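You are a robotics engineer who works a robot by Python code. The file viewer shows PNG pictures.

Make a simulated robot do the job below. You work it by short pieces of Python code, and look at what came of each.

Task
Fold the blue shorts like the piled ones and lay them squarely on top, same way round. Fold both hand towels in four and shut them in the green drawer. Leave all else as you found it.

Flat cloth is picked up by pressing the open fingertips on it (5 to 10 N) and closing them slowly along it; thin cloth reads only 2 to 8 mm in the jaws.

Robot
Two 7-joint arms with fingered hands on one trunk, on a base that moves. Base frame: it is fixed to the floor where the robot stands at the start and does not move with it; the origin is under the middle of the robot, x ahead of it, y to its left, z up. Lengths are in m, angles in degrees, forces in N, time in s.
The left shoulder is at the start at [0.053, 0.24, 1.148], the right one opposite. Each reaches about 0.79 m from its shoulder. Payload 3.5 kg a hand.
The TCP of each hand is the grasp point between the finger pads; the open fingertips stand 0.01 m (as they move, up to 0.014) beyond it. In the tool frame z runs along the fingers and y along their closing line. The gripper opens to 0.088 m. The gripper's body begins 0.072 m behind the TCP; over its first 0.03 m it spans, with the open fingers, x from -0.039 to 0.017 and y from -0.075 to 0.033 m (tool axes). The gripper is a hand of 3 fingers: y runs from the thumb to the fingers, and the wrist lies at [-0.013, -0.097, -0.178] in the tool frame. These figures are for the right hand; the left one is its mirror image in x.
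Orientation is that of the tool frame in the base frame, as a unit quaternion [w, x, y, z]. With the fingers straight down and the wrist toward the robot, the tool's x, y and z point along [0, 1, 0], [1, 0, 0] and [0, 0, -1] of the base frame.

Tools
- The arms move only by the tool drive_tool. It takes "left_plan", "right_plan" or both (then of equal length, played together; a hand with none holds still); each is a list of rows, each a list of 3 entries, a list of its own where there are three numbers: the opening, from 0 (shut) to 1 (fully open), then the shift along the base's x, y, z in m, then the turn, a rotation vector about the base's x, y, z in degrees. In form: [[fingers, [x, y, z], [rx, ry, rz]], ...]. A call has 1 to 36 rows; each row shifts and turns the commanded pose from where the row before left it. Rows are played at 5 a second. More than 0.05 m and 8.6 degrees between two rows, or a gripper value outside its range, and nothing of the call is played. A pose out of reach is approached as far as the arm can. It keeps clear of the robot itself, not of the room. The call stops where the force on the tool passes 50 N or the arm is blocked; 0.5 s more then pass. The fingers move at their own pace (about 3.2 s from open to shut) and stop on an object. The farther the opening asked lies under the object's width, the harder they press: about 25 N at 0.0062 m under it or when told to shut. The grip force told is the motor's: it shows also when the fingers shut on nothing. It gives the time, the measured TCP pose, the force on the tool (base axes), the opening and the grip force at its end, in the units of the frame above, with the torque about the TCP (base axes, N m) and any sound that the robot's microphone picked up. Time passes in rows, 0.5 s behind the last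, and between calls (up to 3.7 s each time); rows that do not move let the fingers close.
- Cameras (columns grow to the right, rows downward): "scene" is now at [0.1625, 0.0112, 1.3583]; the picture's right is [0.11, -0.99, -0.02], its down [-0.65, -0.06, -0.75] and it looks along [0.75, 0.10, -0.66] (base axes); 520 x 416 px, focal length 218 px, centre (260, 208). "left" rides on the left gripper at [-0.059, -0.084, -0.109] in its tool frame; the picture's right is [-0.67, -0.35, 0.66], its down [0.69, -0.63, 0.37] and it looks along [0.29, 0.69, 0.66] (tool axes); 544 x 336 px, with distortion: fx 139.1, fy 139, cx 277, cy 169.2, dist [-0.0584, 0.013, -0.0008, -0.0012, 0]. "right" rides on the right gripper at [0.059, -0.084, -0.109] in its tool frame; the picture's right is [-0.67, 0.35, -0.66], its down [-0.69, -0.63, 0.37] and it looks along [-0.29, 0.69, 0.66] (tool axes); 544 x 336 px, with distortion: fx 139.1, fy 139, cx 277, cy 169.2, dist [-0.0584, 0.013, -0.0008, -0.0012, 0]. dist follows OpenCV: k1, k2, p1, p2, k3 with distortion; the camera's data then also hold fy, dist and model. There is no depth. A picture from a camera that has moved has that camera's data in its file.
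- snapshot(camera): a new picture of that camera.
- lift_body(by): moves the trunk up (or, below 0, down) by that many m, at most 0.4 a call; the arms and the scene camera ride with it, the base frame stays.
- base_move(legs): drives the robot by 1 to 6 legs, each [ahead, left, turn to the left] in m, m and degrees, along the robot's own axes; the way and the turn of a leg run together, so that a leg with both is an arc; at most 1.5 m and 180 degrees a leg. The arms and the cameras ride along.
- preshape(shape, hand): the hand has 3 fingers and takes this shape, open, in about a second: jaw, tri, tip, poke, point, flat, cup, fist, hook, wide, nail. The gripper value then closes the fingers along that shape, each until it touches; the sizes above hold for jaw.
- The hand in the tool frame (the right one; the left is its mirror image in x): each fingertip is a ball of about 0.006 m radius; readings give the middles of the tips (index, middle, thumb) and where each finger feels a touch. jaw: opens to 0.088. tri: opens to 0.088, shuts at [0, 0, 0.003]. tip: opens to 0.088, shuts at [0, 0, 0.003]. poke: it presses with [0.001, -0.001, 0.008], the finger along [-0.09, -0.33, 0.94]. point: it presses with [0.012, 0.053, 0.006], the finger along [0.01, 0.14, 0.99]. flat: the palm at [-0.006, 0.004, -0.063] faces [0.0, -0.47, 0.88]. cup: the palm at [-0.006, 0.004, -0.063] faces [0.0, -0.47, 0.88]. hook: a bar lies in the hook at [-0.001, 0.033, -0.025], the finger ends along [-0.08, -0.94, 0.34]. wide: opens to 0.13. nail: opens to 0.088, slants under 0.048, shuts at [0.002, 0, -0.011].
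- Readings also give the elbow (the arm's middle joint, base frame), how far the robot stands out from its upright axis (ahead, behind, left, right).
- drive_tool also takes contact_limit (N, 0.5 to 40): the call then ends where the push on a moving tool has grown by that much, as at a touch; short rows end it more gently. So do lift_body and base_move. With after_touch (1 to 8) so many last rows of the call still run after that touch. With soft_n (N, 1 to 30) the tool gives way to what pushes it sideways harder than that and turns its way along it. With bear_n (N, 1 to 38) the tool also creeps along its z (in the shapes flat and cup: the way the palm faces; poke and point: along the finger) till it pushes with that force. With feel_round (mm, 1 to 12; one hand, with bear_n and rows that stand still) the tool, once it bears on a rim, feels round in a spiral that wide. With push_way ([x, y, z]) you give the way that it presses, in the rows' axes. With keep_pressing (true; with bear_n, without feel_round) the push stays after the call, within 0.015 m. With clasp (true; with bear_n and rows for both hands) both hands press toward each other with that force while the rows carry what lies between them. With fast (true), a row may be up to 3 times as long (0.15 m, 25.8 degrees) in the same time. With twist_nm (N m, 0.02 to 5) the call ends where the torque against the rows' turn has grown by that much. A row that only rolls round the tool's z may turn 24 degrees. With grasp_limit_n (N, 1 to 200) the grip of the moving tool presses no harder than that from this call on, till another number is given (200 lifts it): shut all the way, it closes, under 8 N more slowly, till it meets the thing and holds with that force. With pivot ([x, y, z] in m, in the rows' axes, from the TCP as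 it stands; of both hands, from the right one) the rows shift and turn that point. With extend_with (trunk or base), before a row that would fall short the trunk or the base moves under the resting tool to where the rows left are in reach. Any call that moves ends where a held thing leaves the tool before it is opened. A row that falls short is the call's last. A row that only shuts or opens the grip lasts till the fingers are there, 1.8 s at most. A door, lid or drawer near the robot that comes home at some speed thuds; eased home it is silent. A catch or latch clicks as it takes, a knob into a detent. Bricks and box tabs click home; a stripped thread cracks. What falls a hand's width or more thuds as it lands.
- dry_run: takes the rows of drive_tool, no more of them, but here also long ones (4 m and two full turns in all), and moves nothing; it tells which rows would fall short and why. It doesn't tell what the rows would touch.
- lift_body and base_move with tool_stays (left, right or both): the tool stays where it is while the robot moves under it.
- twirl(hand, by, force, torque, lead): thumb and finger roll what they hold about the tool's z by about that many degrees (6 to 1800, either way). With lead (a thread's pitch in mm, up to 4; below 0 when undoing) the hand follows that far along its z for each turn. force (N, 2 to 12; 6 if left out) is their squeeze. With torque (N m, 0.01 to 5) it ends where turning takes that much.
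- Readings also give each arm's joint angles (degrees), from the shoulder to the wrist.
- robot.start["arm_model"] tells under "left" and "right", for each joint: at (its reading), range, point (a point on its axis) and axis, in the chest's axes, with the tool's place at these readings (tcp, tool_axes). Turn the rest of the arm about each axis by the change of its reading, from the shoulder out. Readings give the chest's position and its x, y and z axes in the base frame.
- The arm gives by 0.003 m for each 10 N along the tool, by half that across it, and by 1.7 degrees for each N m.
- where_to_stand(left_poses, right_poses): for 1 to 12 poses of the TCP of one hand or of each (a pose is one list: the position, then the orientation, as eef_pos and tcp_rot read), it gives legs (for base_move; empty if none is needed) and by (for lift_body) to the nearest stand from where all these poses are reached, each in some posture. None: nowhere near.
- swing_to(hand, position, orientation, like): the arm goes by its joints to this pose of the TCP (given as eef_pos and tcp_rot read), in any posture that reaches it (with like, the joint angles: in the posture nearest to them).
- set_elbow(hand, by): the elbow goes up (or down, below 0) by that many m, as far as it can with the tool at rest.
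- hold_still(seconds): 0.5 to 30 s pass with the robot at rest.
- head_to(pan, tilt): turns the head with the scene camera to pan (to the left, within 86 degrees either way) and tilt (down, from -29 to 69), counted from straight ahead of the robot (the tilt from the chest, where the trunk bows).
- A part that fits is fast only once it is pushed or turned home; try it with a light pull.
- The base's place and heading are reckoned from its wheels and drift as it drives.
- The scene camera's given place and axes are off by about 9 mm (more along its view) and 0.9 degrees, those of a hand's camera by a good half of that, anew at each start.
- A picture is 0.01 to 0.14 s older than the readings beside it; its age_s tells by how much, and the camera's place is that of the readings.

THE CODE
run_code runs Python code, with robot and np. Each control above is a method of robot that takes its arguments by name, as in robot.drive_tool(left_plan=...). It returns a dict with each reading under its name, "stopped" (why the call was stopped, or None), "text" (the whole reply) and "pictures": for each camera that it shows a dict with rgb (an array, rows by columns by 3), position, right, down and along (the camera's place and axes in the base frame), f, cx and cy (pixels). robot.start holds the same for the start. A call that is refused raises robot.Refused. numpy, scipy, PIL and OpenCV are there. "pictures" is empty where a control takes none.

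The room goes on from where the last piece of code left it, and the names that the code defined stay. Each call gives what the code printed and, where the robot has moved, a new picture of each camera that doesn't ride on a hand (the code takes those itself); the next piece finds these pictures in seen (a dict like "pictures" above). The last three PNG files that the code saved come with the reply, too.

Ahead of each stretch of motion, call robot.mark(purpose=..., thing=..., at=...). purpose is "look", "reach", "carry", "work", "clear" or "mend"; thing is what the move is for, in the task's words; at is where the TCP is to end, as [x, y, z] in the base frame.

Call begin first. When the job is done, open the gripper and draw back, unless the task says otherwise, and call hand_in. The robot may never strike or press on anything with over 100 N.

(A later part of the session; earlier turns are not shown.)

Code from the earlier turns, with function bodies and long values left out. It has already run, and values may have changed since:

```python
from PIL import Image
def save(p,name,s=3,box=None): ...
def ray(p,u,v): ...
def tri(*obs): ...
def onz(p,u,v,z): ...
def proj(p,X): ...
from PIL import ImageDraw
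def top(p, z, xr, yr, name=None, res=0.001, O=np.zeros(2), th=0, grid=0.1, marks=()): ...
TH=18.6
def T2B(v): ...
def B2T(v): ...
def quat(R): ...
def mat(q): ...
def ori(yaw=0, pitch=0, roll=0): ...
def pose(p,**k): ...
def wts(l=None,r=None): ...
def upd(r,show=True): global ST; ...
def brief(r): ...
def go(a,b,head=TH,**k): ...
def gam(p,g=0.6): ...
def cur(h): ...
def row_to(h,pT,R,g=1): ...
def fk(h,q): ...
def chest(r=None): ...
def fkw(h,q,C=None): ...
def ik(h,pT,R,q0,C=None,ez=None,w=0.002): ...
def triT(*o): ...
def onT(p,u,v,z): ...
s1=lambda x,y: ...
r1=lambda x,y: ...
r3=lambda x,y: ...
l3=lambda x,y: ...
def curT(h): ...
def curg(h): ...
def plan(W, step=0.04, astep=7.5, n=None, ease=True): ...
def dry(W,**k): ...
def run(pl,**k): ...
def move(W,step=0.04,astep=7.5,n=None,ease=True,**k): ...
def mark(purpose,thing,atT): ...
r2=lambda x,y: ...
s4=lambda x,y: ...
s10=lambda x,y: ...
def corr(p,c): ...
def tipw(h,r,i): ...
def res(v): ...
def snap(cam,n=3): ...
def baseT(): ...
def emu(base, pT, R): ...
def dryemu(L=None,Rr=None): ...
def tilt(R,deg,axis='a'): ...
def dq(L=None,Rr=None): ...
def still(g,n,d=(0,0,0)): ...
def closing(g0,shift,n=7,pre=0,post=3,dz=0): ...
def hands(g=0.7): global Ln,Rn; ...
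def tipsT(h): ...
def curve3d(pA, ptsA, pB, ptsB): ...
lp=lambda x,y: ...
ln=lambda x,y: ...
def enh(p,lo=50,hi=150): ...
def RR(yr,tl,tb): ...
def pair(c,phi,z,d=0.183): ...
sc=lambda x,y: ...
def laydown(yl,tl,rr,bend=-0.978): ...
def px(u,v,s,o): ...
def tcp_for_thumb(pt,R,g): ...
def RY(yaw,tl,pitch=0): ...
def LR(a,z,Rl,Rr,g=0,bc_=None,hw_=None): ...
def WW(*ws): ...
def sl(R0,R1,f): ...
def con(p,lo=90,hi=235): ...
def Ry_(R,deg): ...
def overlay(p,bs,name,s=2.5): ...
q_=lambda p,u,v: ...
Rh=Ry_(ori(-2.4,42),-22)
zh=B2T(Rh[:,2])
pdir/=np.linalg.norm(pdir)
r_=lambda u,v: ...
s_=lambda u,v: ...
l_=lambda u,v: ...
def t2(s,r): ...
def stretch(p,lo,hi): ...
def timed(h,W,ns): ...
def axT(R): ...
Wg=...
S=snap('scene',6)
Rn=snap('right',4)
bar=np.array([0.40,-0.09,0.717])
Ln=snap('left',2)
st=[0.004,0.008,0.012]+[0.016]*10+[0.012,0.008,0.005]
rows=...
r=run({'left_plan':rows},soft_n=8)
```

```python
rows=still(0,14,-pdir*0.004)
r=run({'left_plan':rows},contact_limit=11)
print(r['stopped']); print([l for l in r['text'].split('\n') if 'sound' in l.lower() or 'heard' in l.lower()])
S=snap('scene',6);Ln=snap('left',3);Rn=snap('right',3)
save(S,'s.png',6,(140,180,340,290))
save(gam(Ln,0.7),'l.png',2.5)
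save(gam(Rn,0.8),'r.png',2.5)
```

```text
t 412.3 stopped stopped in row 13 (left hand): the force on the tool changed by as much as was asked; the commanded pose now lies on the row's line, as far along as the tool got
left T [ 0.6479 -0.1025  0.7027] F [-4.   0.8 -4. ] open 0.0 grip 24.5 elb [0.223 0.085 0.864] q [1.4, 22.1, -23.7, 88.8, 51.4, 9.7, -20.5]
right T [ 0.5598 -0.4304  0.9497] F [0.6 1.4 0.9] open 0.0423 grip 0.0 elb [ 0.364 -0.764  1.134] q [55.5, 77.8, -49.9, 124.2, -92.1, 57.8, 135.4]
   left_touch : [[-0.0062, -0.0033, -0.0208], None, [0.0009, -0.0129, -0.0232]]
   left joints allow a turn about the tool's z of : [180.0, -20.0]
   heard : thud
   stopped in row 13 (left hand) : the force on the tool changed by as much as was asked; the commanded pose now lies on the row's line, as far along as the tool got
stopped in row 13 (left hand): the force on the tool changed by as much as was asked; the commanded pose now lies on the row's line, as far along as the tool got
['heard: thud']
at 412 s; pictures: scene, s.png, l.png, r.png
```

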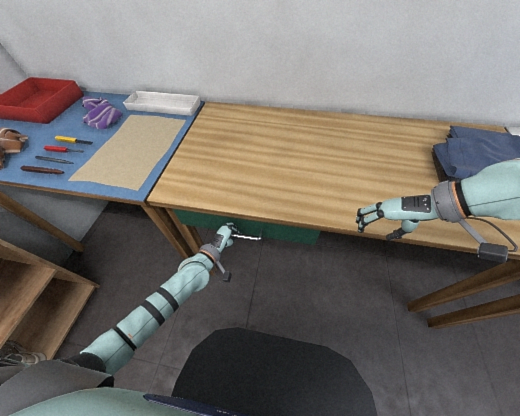

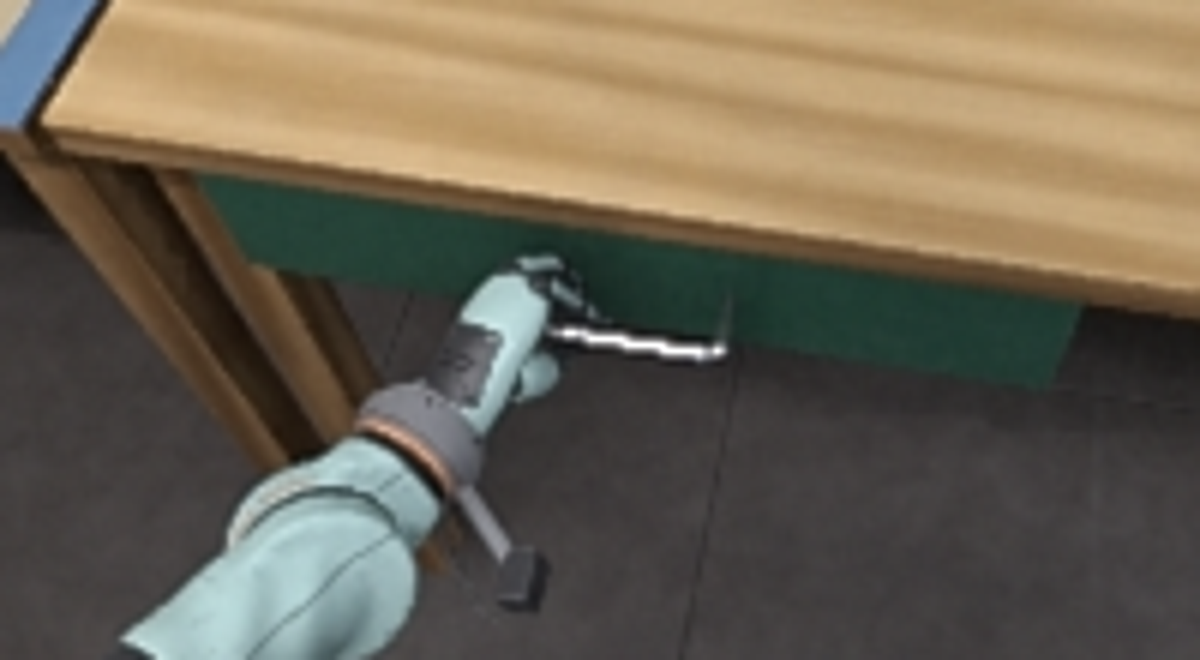

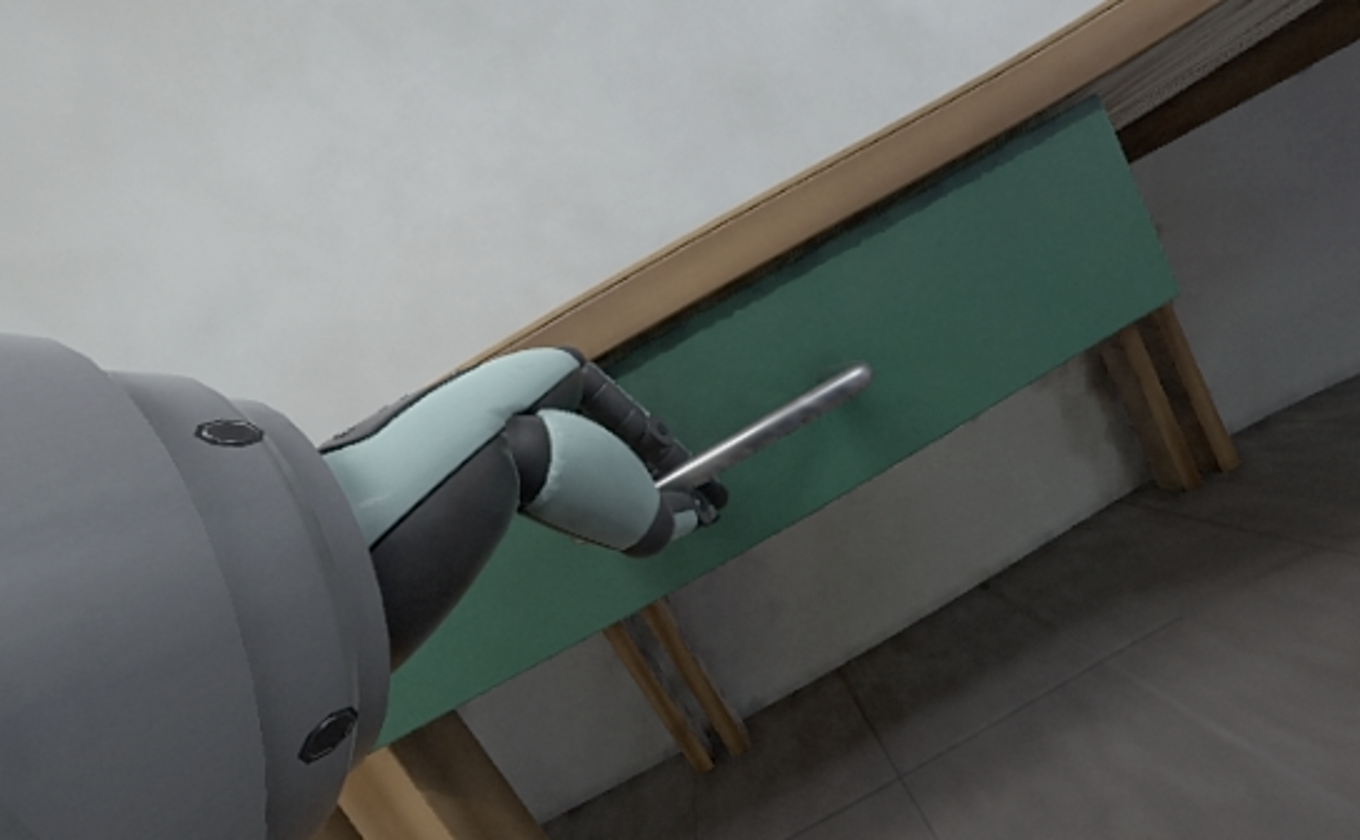

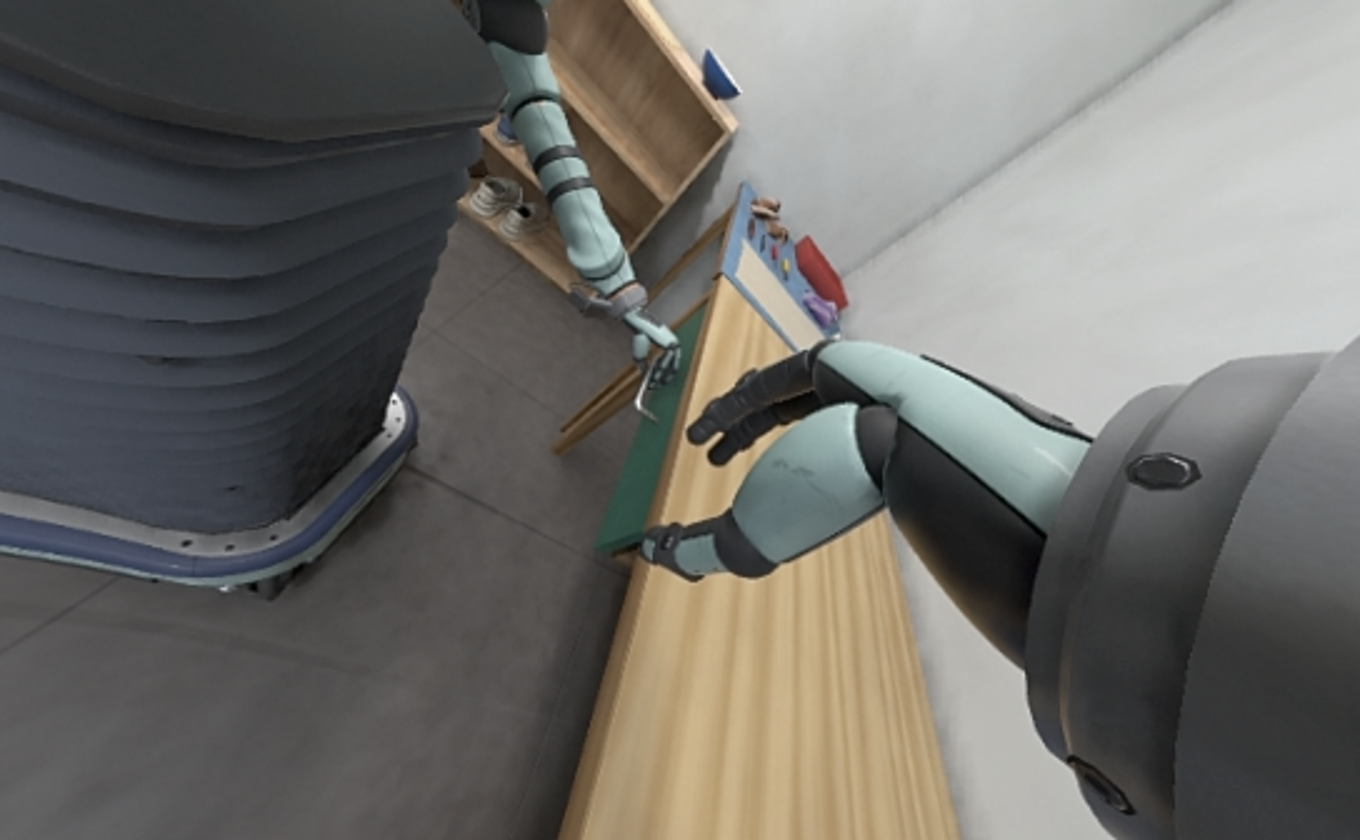

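```python
print('bar corner',triT((S,*px(722,352,6,(140,180))),(Rn,*px(637,406,2.5,(0,0))),(Ln,*px(862,373,2.5,(0,0)))))
p0=curT('left');Rc=cur('left')[1];yh=B2T(Rc[:,1]);zc=B2T(Rc[:,2])
Wr=[(p0-0.004*zc-0.001*yh,Rc,0.2),(p0-0.016*zc-0.005*yh,Rc,0.38),(p0-0.055*zc-0.006*yh,Rc,0.5),(np.array([0.50,-0.01,0.82]),Rc,0.7)]
pl=timed('left',Wr,[3,3,4,7])
t=robot.dry_run(**pl)['text'];print(t[:200])
if t.startswith('every'):
    mark('clear','green drawer',Wr[-1][0])
    r=run(pl)
S=snap('scene',6);Ln=snap('left',3);Rn=snap('right',3)
save(S,'s.png',6,(140,180,340,290))
save(gam(Ln,0.7),'l.png',2.5)
save(gam(Rn,0.8),'r.png',8,(210,100,310,240))
```

```text
bar corner (array([ 0.63  , -0.1743,  0.7148]), [0.0025, 0.0018, 0.0024])
every row is in reach
left fingertips at the last pose, as now bent (base frame): [[0.474, 0.144, 0.819], [0.478, 0.159, 0.818], [0.474, 0.152, 0.816]]
t 417.4 stopped None
left T [ 0.5015 -0.0102  0.8222] F [ 0.4 -0.  -0.8] open 0.0614 grip 0.1 elb [0.062 0.159 0.96 ] q [-32.8, 37.5, -7.9, 128.2, 56.7, 1.8, -14.4]
right T [ 0.5595 -0.4305  0.9497] F [ 0.   1.6 -0.6] open 0.0423 grip 0.1 elb [ 0.364 -0.764  1.133] q [55.6, 77.6, -50.0, 123.9, -92.0, 57.9, 135.2]
   left joints allow a turn about the tool's z of : [210.0, -30.0]
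at 417 s; pictures: scene, s.png, l.png, r.png
```

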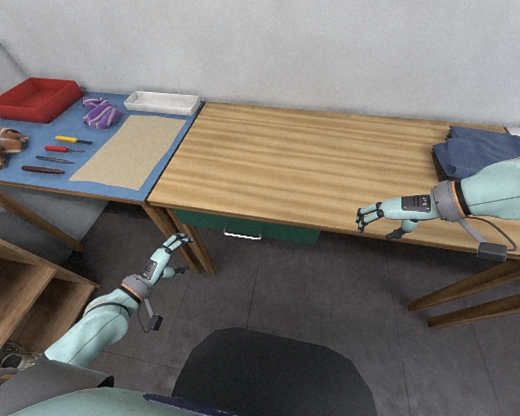

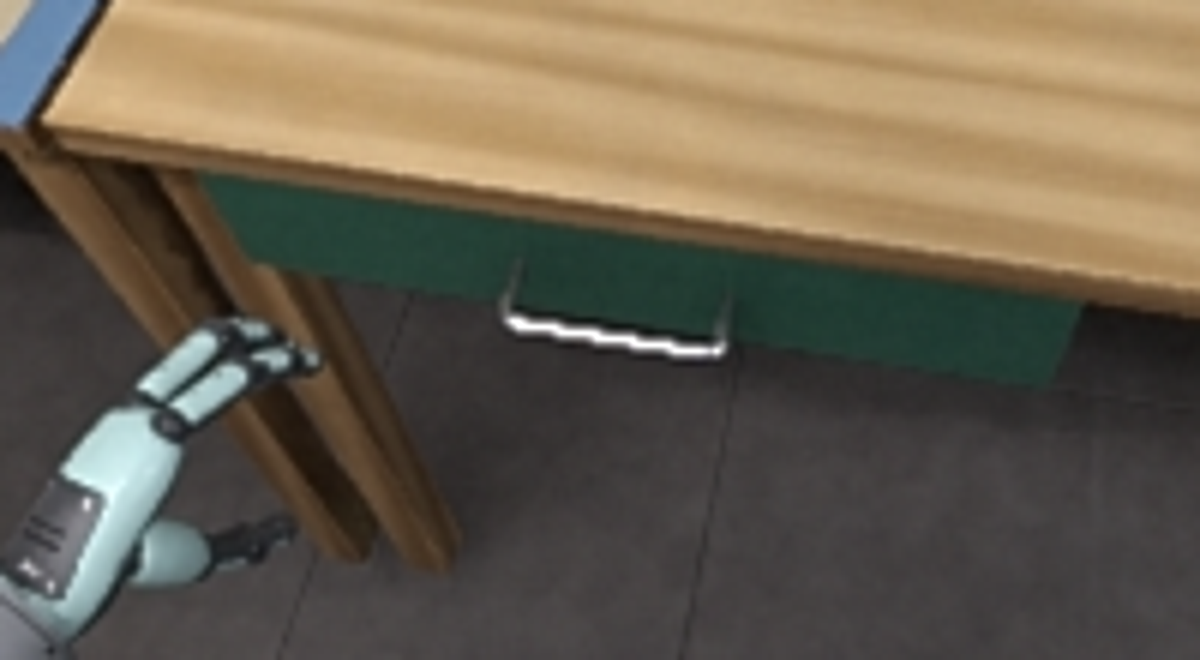

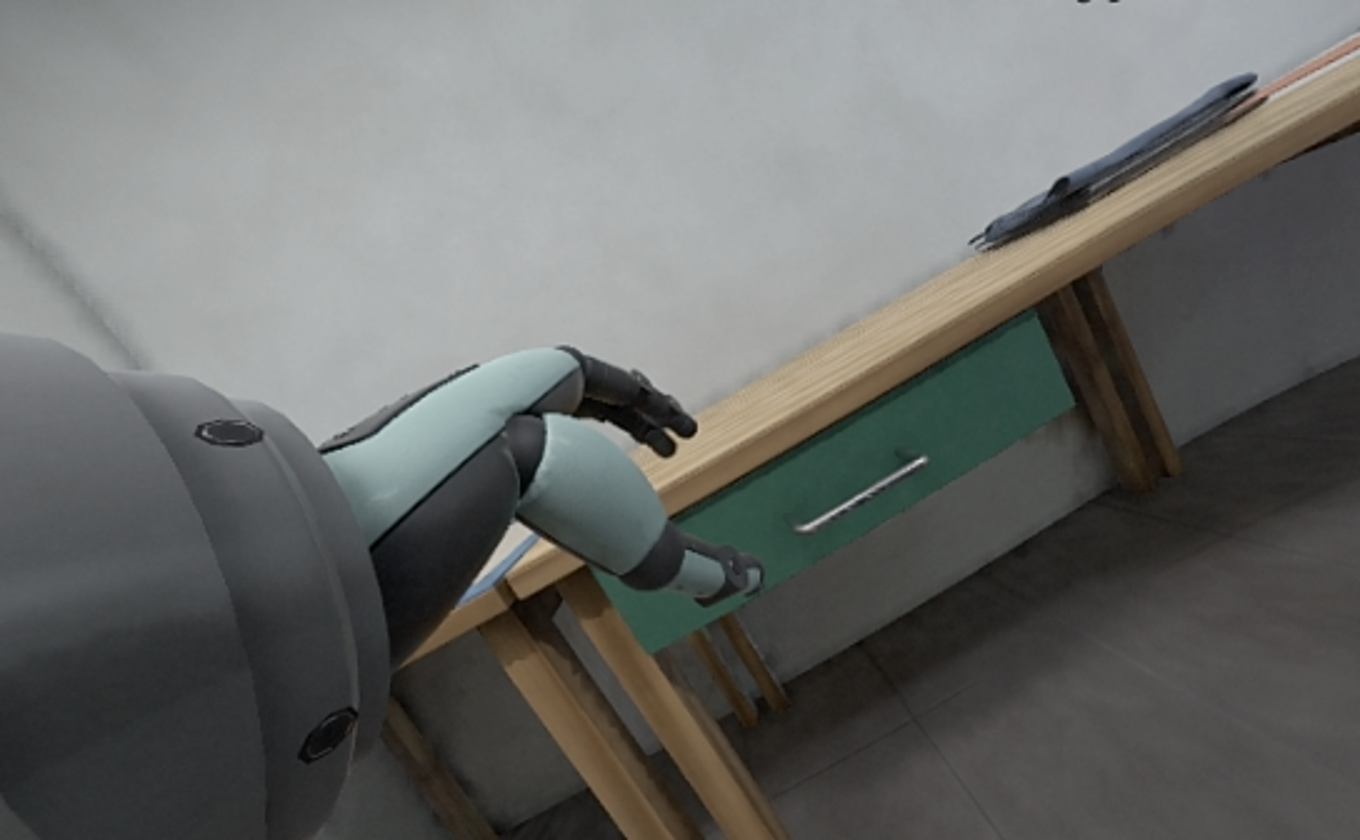

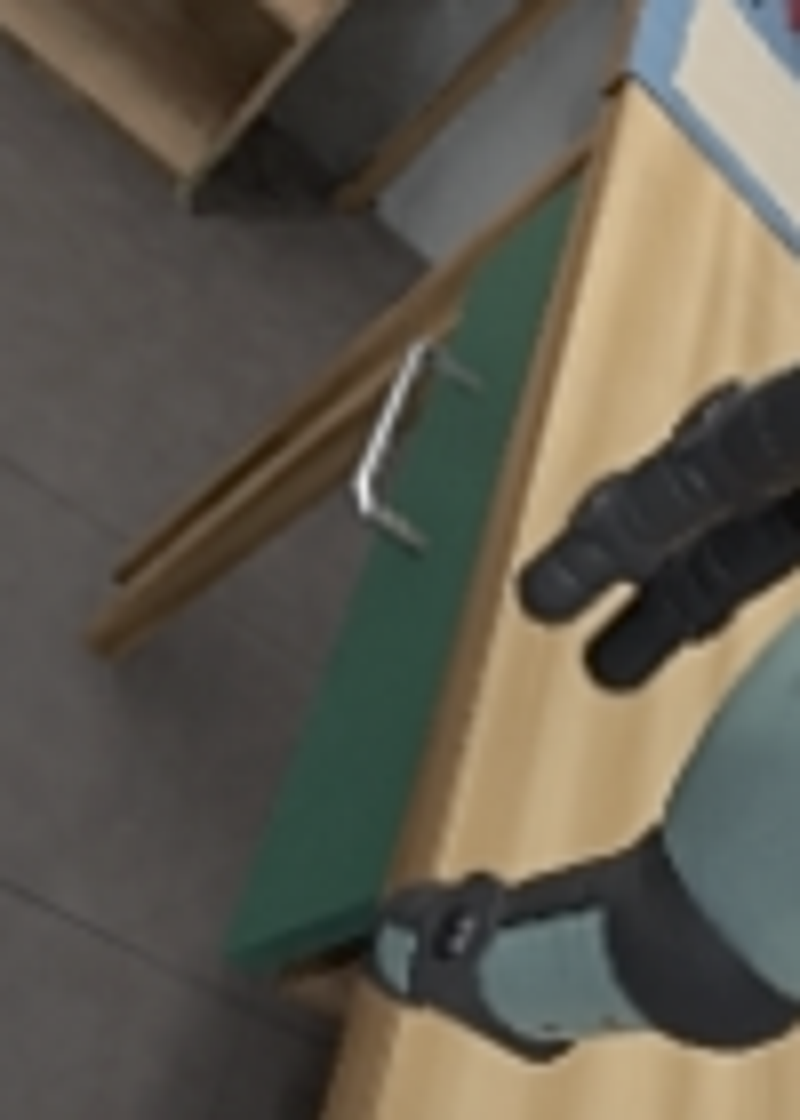

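```python
S=snap('scene',8);Ln=snap('left',6)
save(gam(S,0.7),'s.png',10,(415,105,520,200))
save(gam(Ln,0.6),'l.png',9,(375,15,520,115))
print(onT(S,*px(722,352,6,(140,180)),0.716))
```

```text
[ 0.6294 -0.1766  0.716 ]
at 417 s; pictures: s.png, l.png
```

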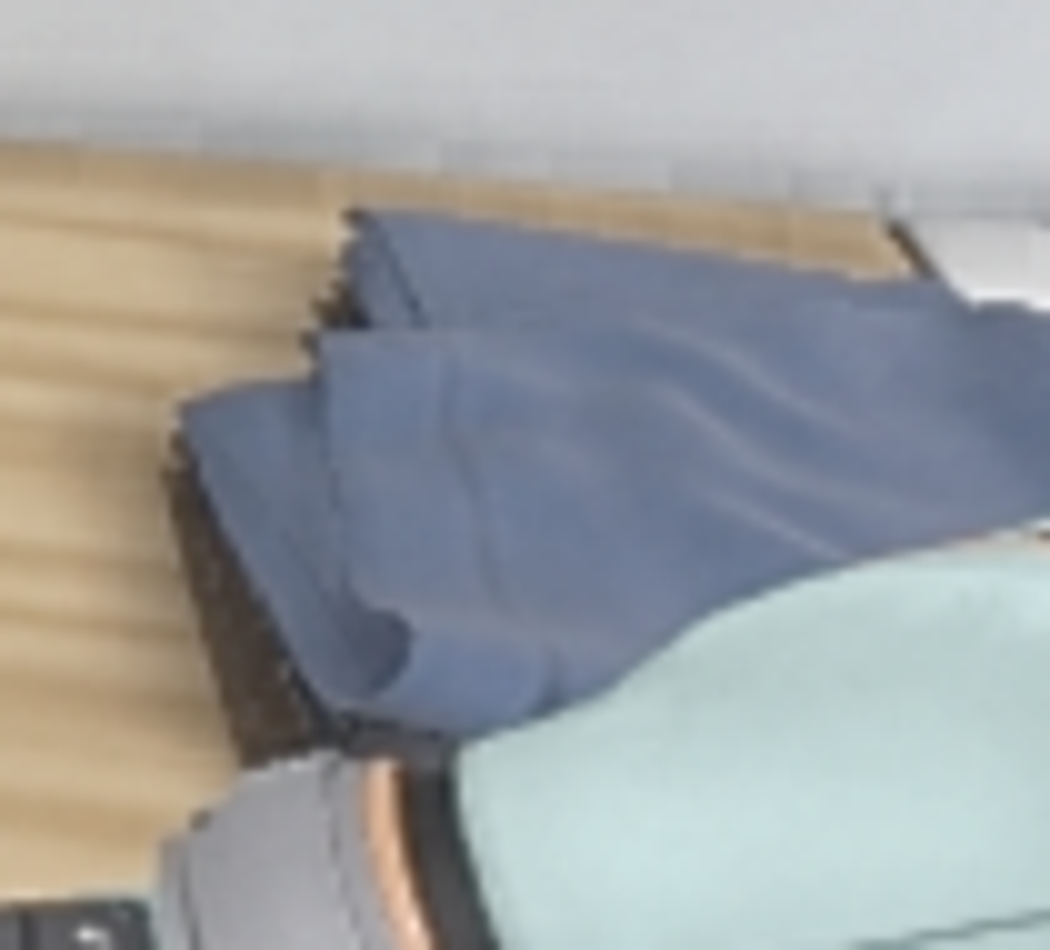

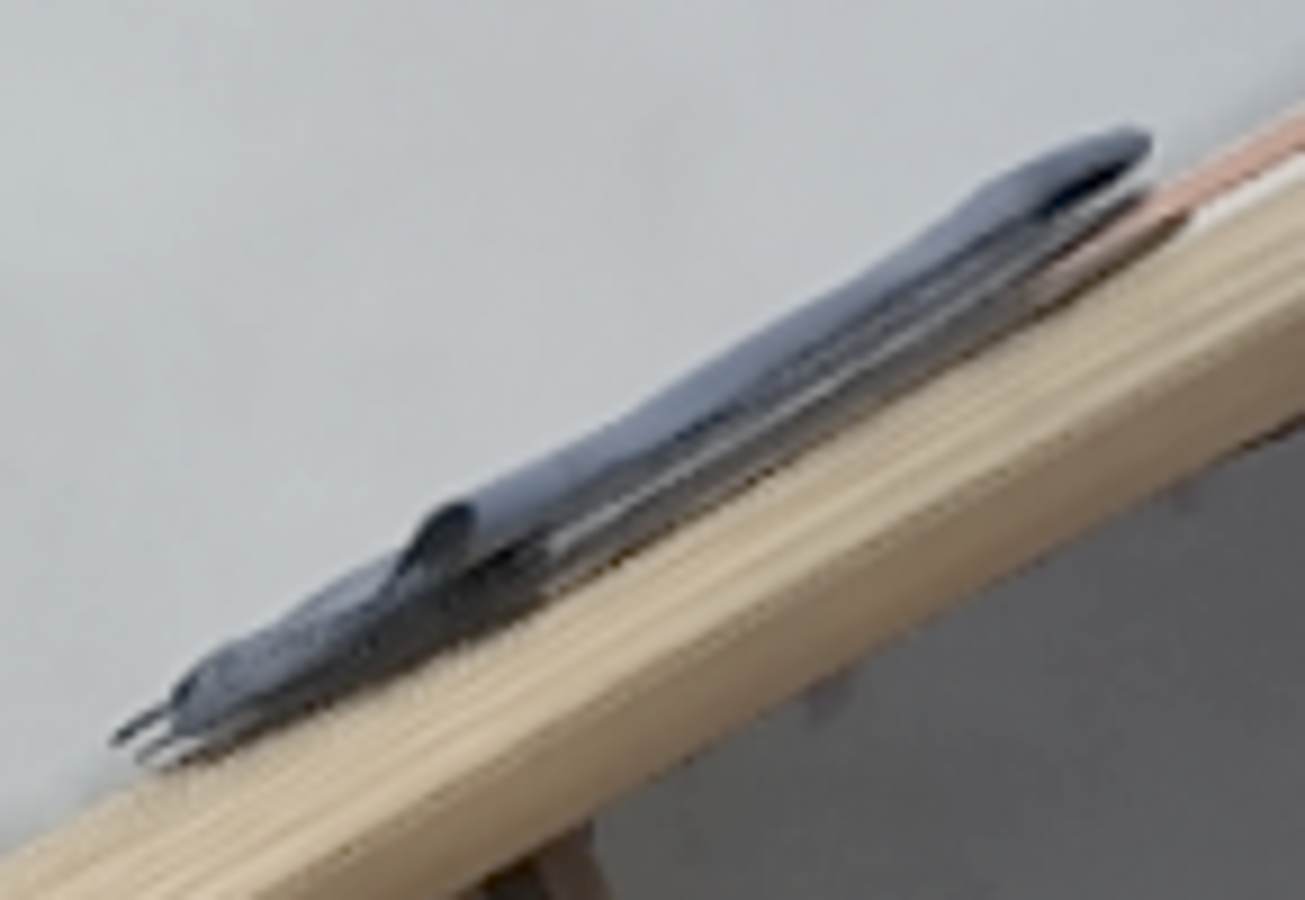

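```python
top(gam(S,0.7),0.835,(0.72,1.24),(-1.12,-0.62),'t.png',res=0.0005,th=TH,grid=0.05)
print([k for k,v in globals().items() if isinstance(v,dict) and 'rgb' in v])
```

```text
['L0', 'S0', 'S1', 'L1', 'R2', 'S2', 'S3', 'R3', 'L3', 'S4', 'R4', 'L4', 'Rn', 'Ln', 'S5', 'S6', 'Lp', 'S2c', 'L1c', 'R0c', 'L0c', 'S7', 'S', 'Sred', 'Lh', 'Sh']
at 417 s; pictures: t.png
```

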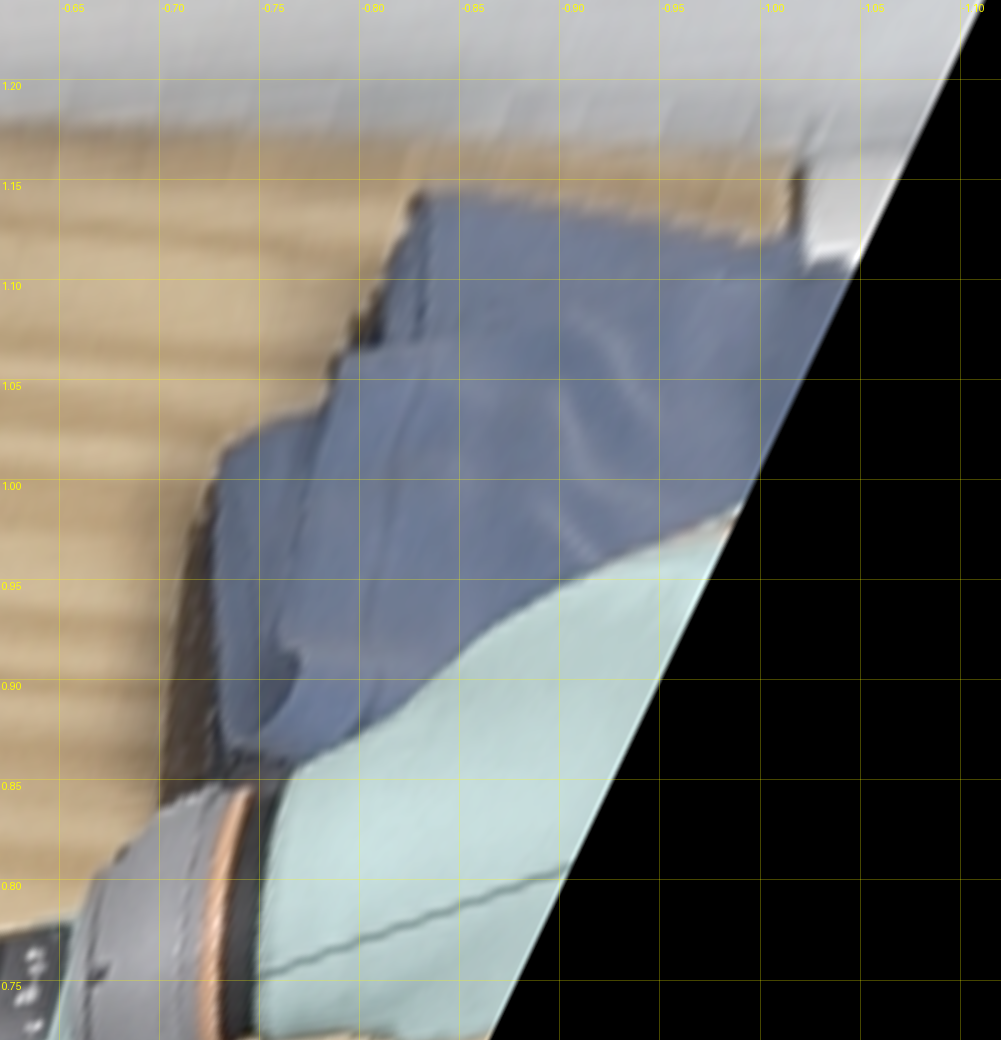

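```python
ims=[]
for k in ['S0','S1','S2c','S3','S4','S5','S6','S7']:
    I=top(gam(globals()[k],0.7),0.825,(0.70,1.22),(-1.12,-0.60),None,res=0.00125,th=TH,grid=0.1)
    ImageDraw.Draw(I).text((200,400),k,fill=(255,0,0));ims.append(I)
w,h=ims[0].size
M=Image.new('RGB',(w*4,h*2))
for i,I in enumerate(ims): M.paste(I,((i%4)*w,(i//4)*h))
M.save('t.png')
```

```text
at 417 s; pictures: t.png
```

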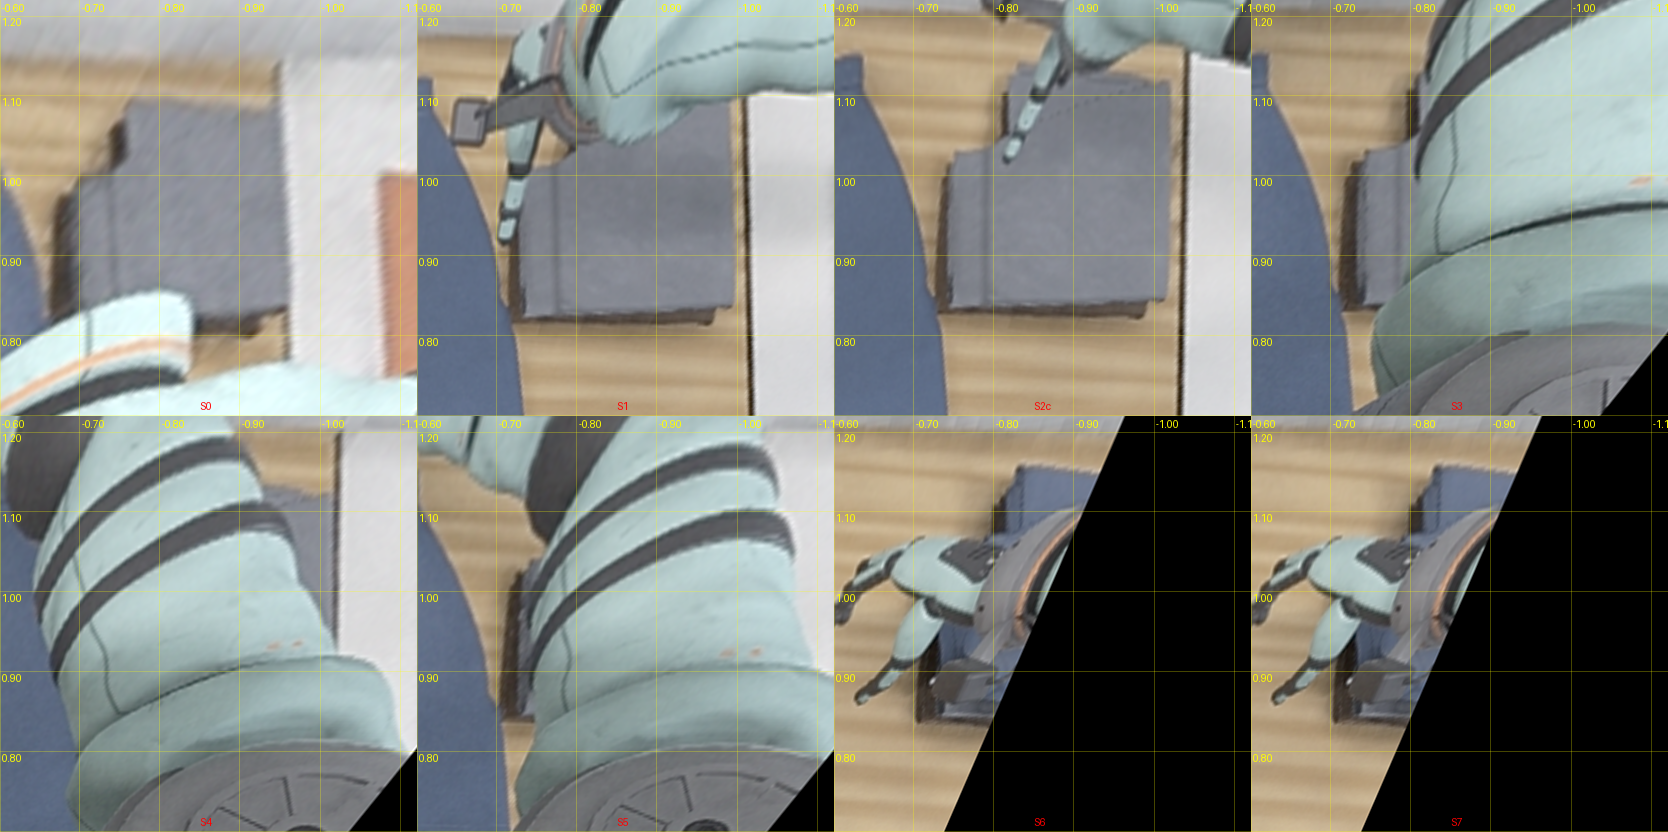

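Request:
hand_in()

```text
Handed in.
```

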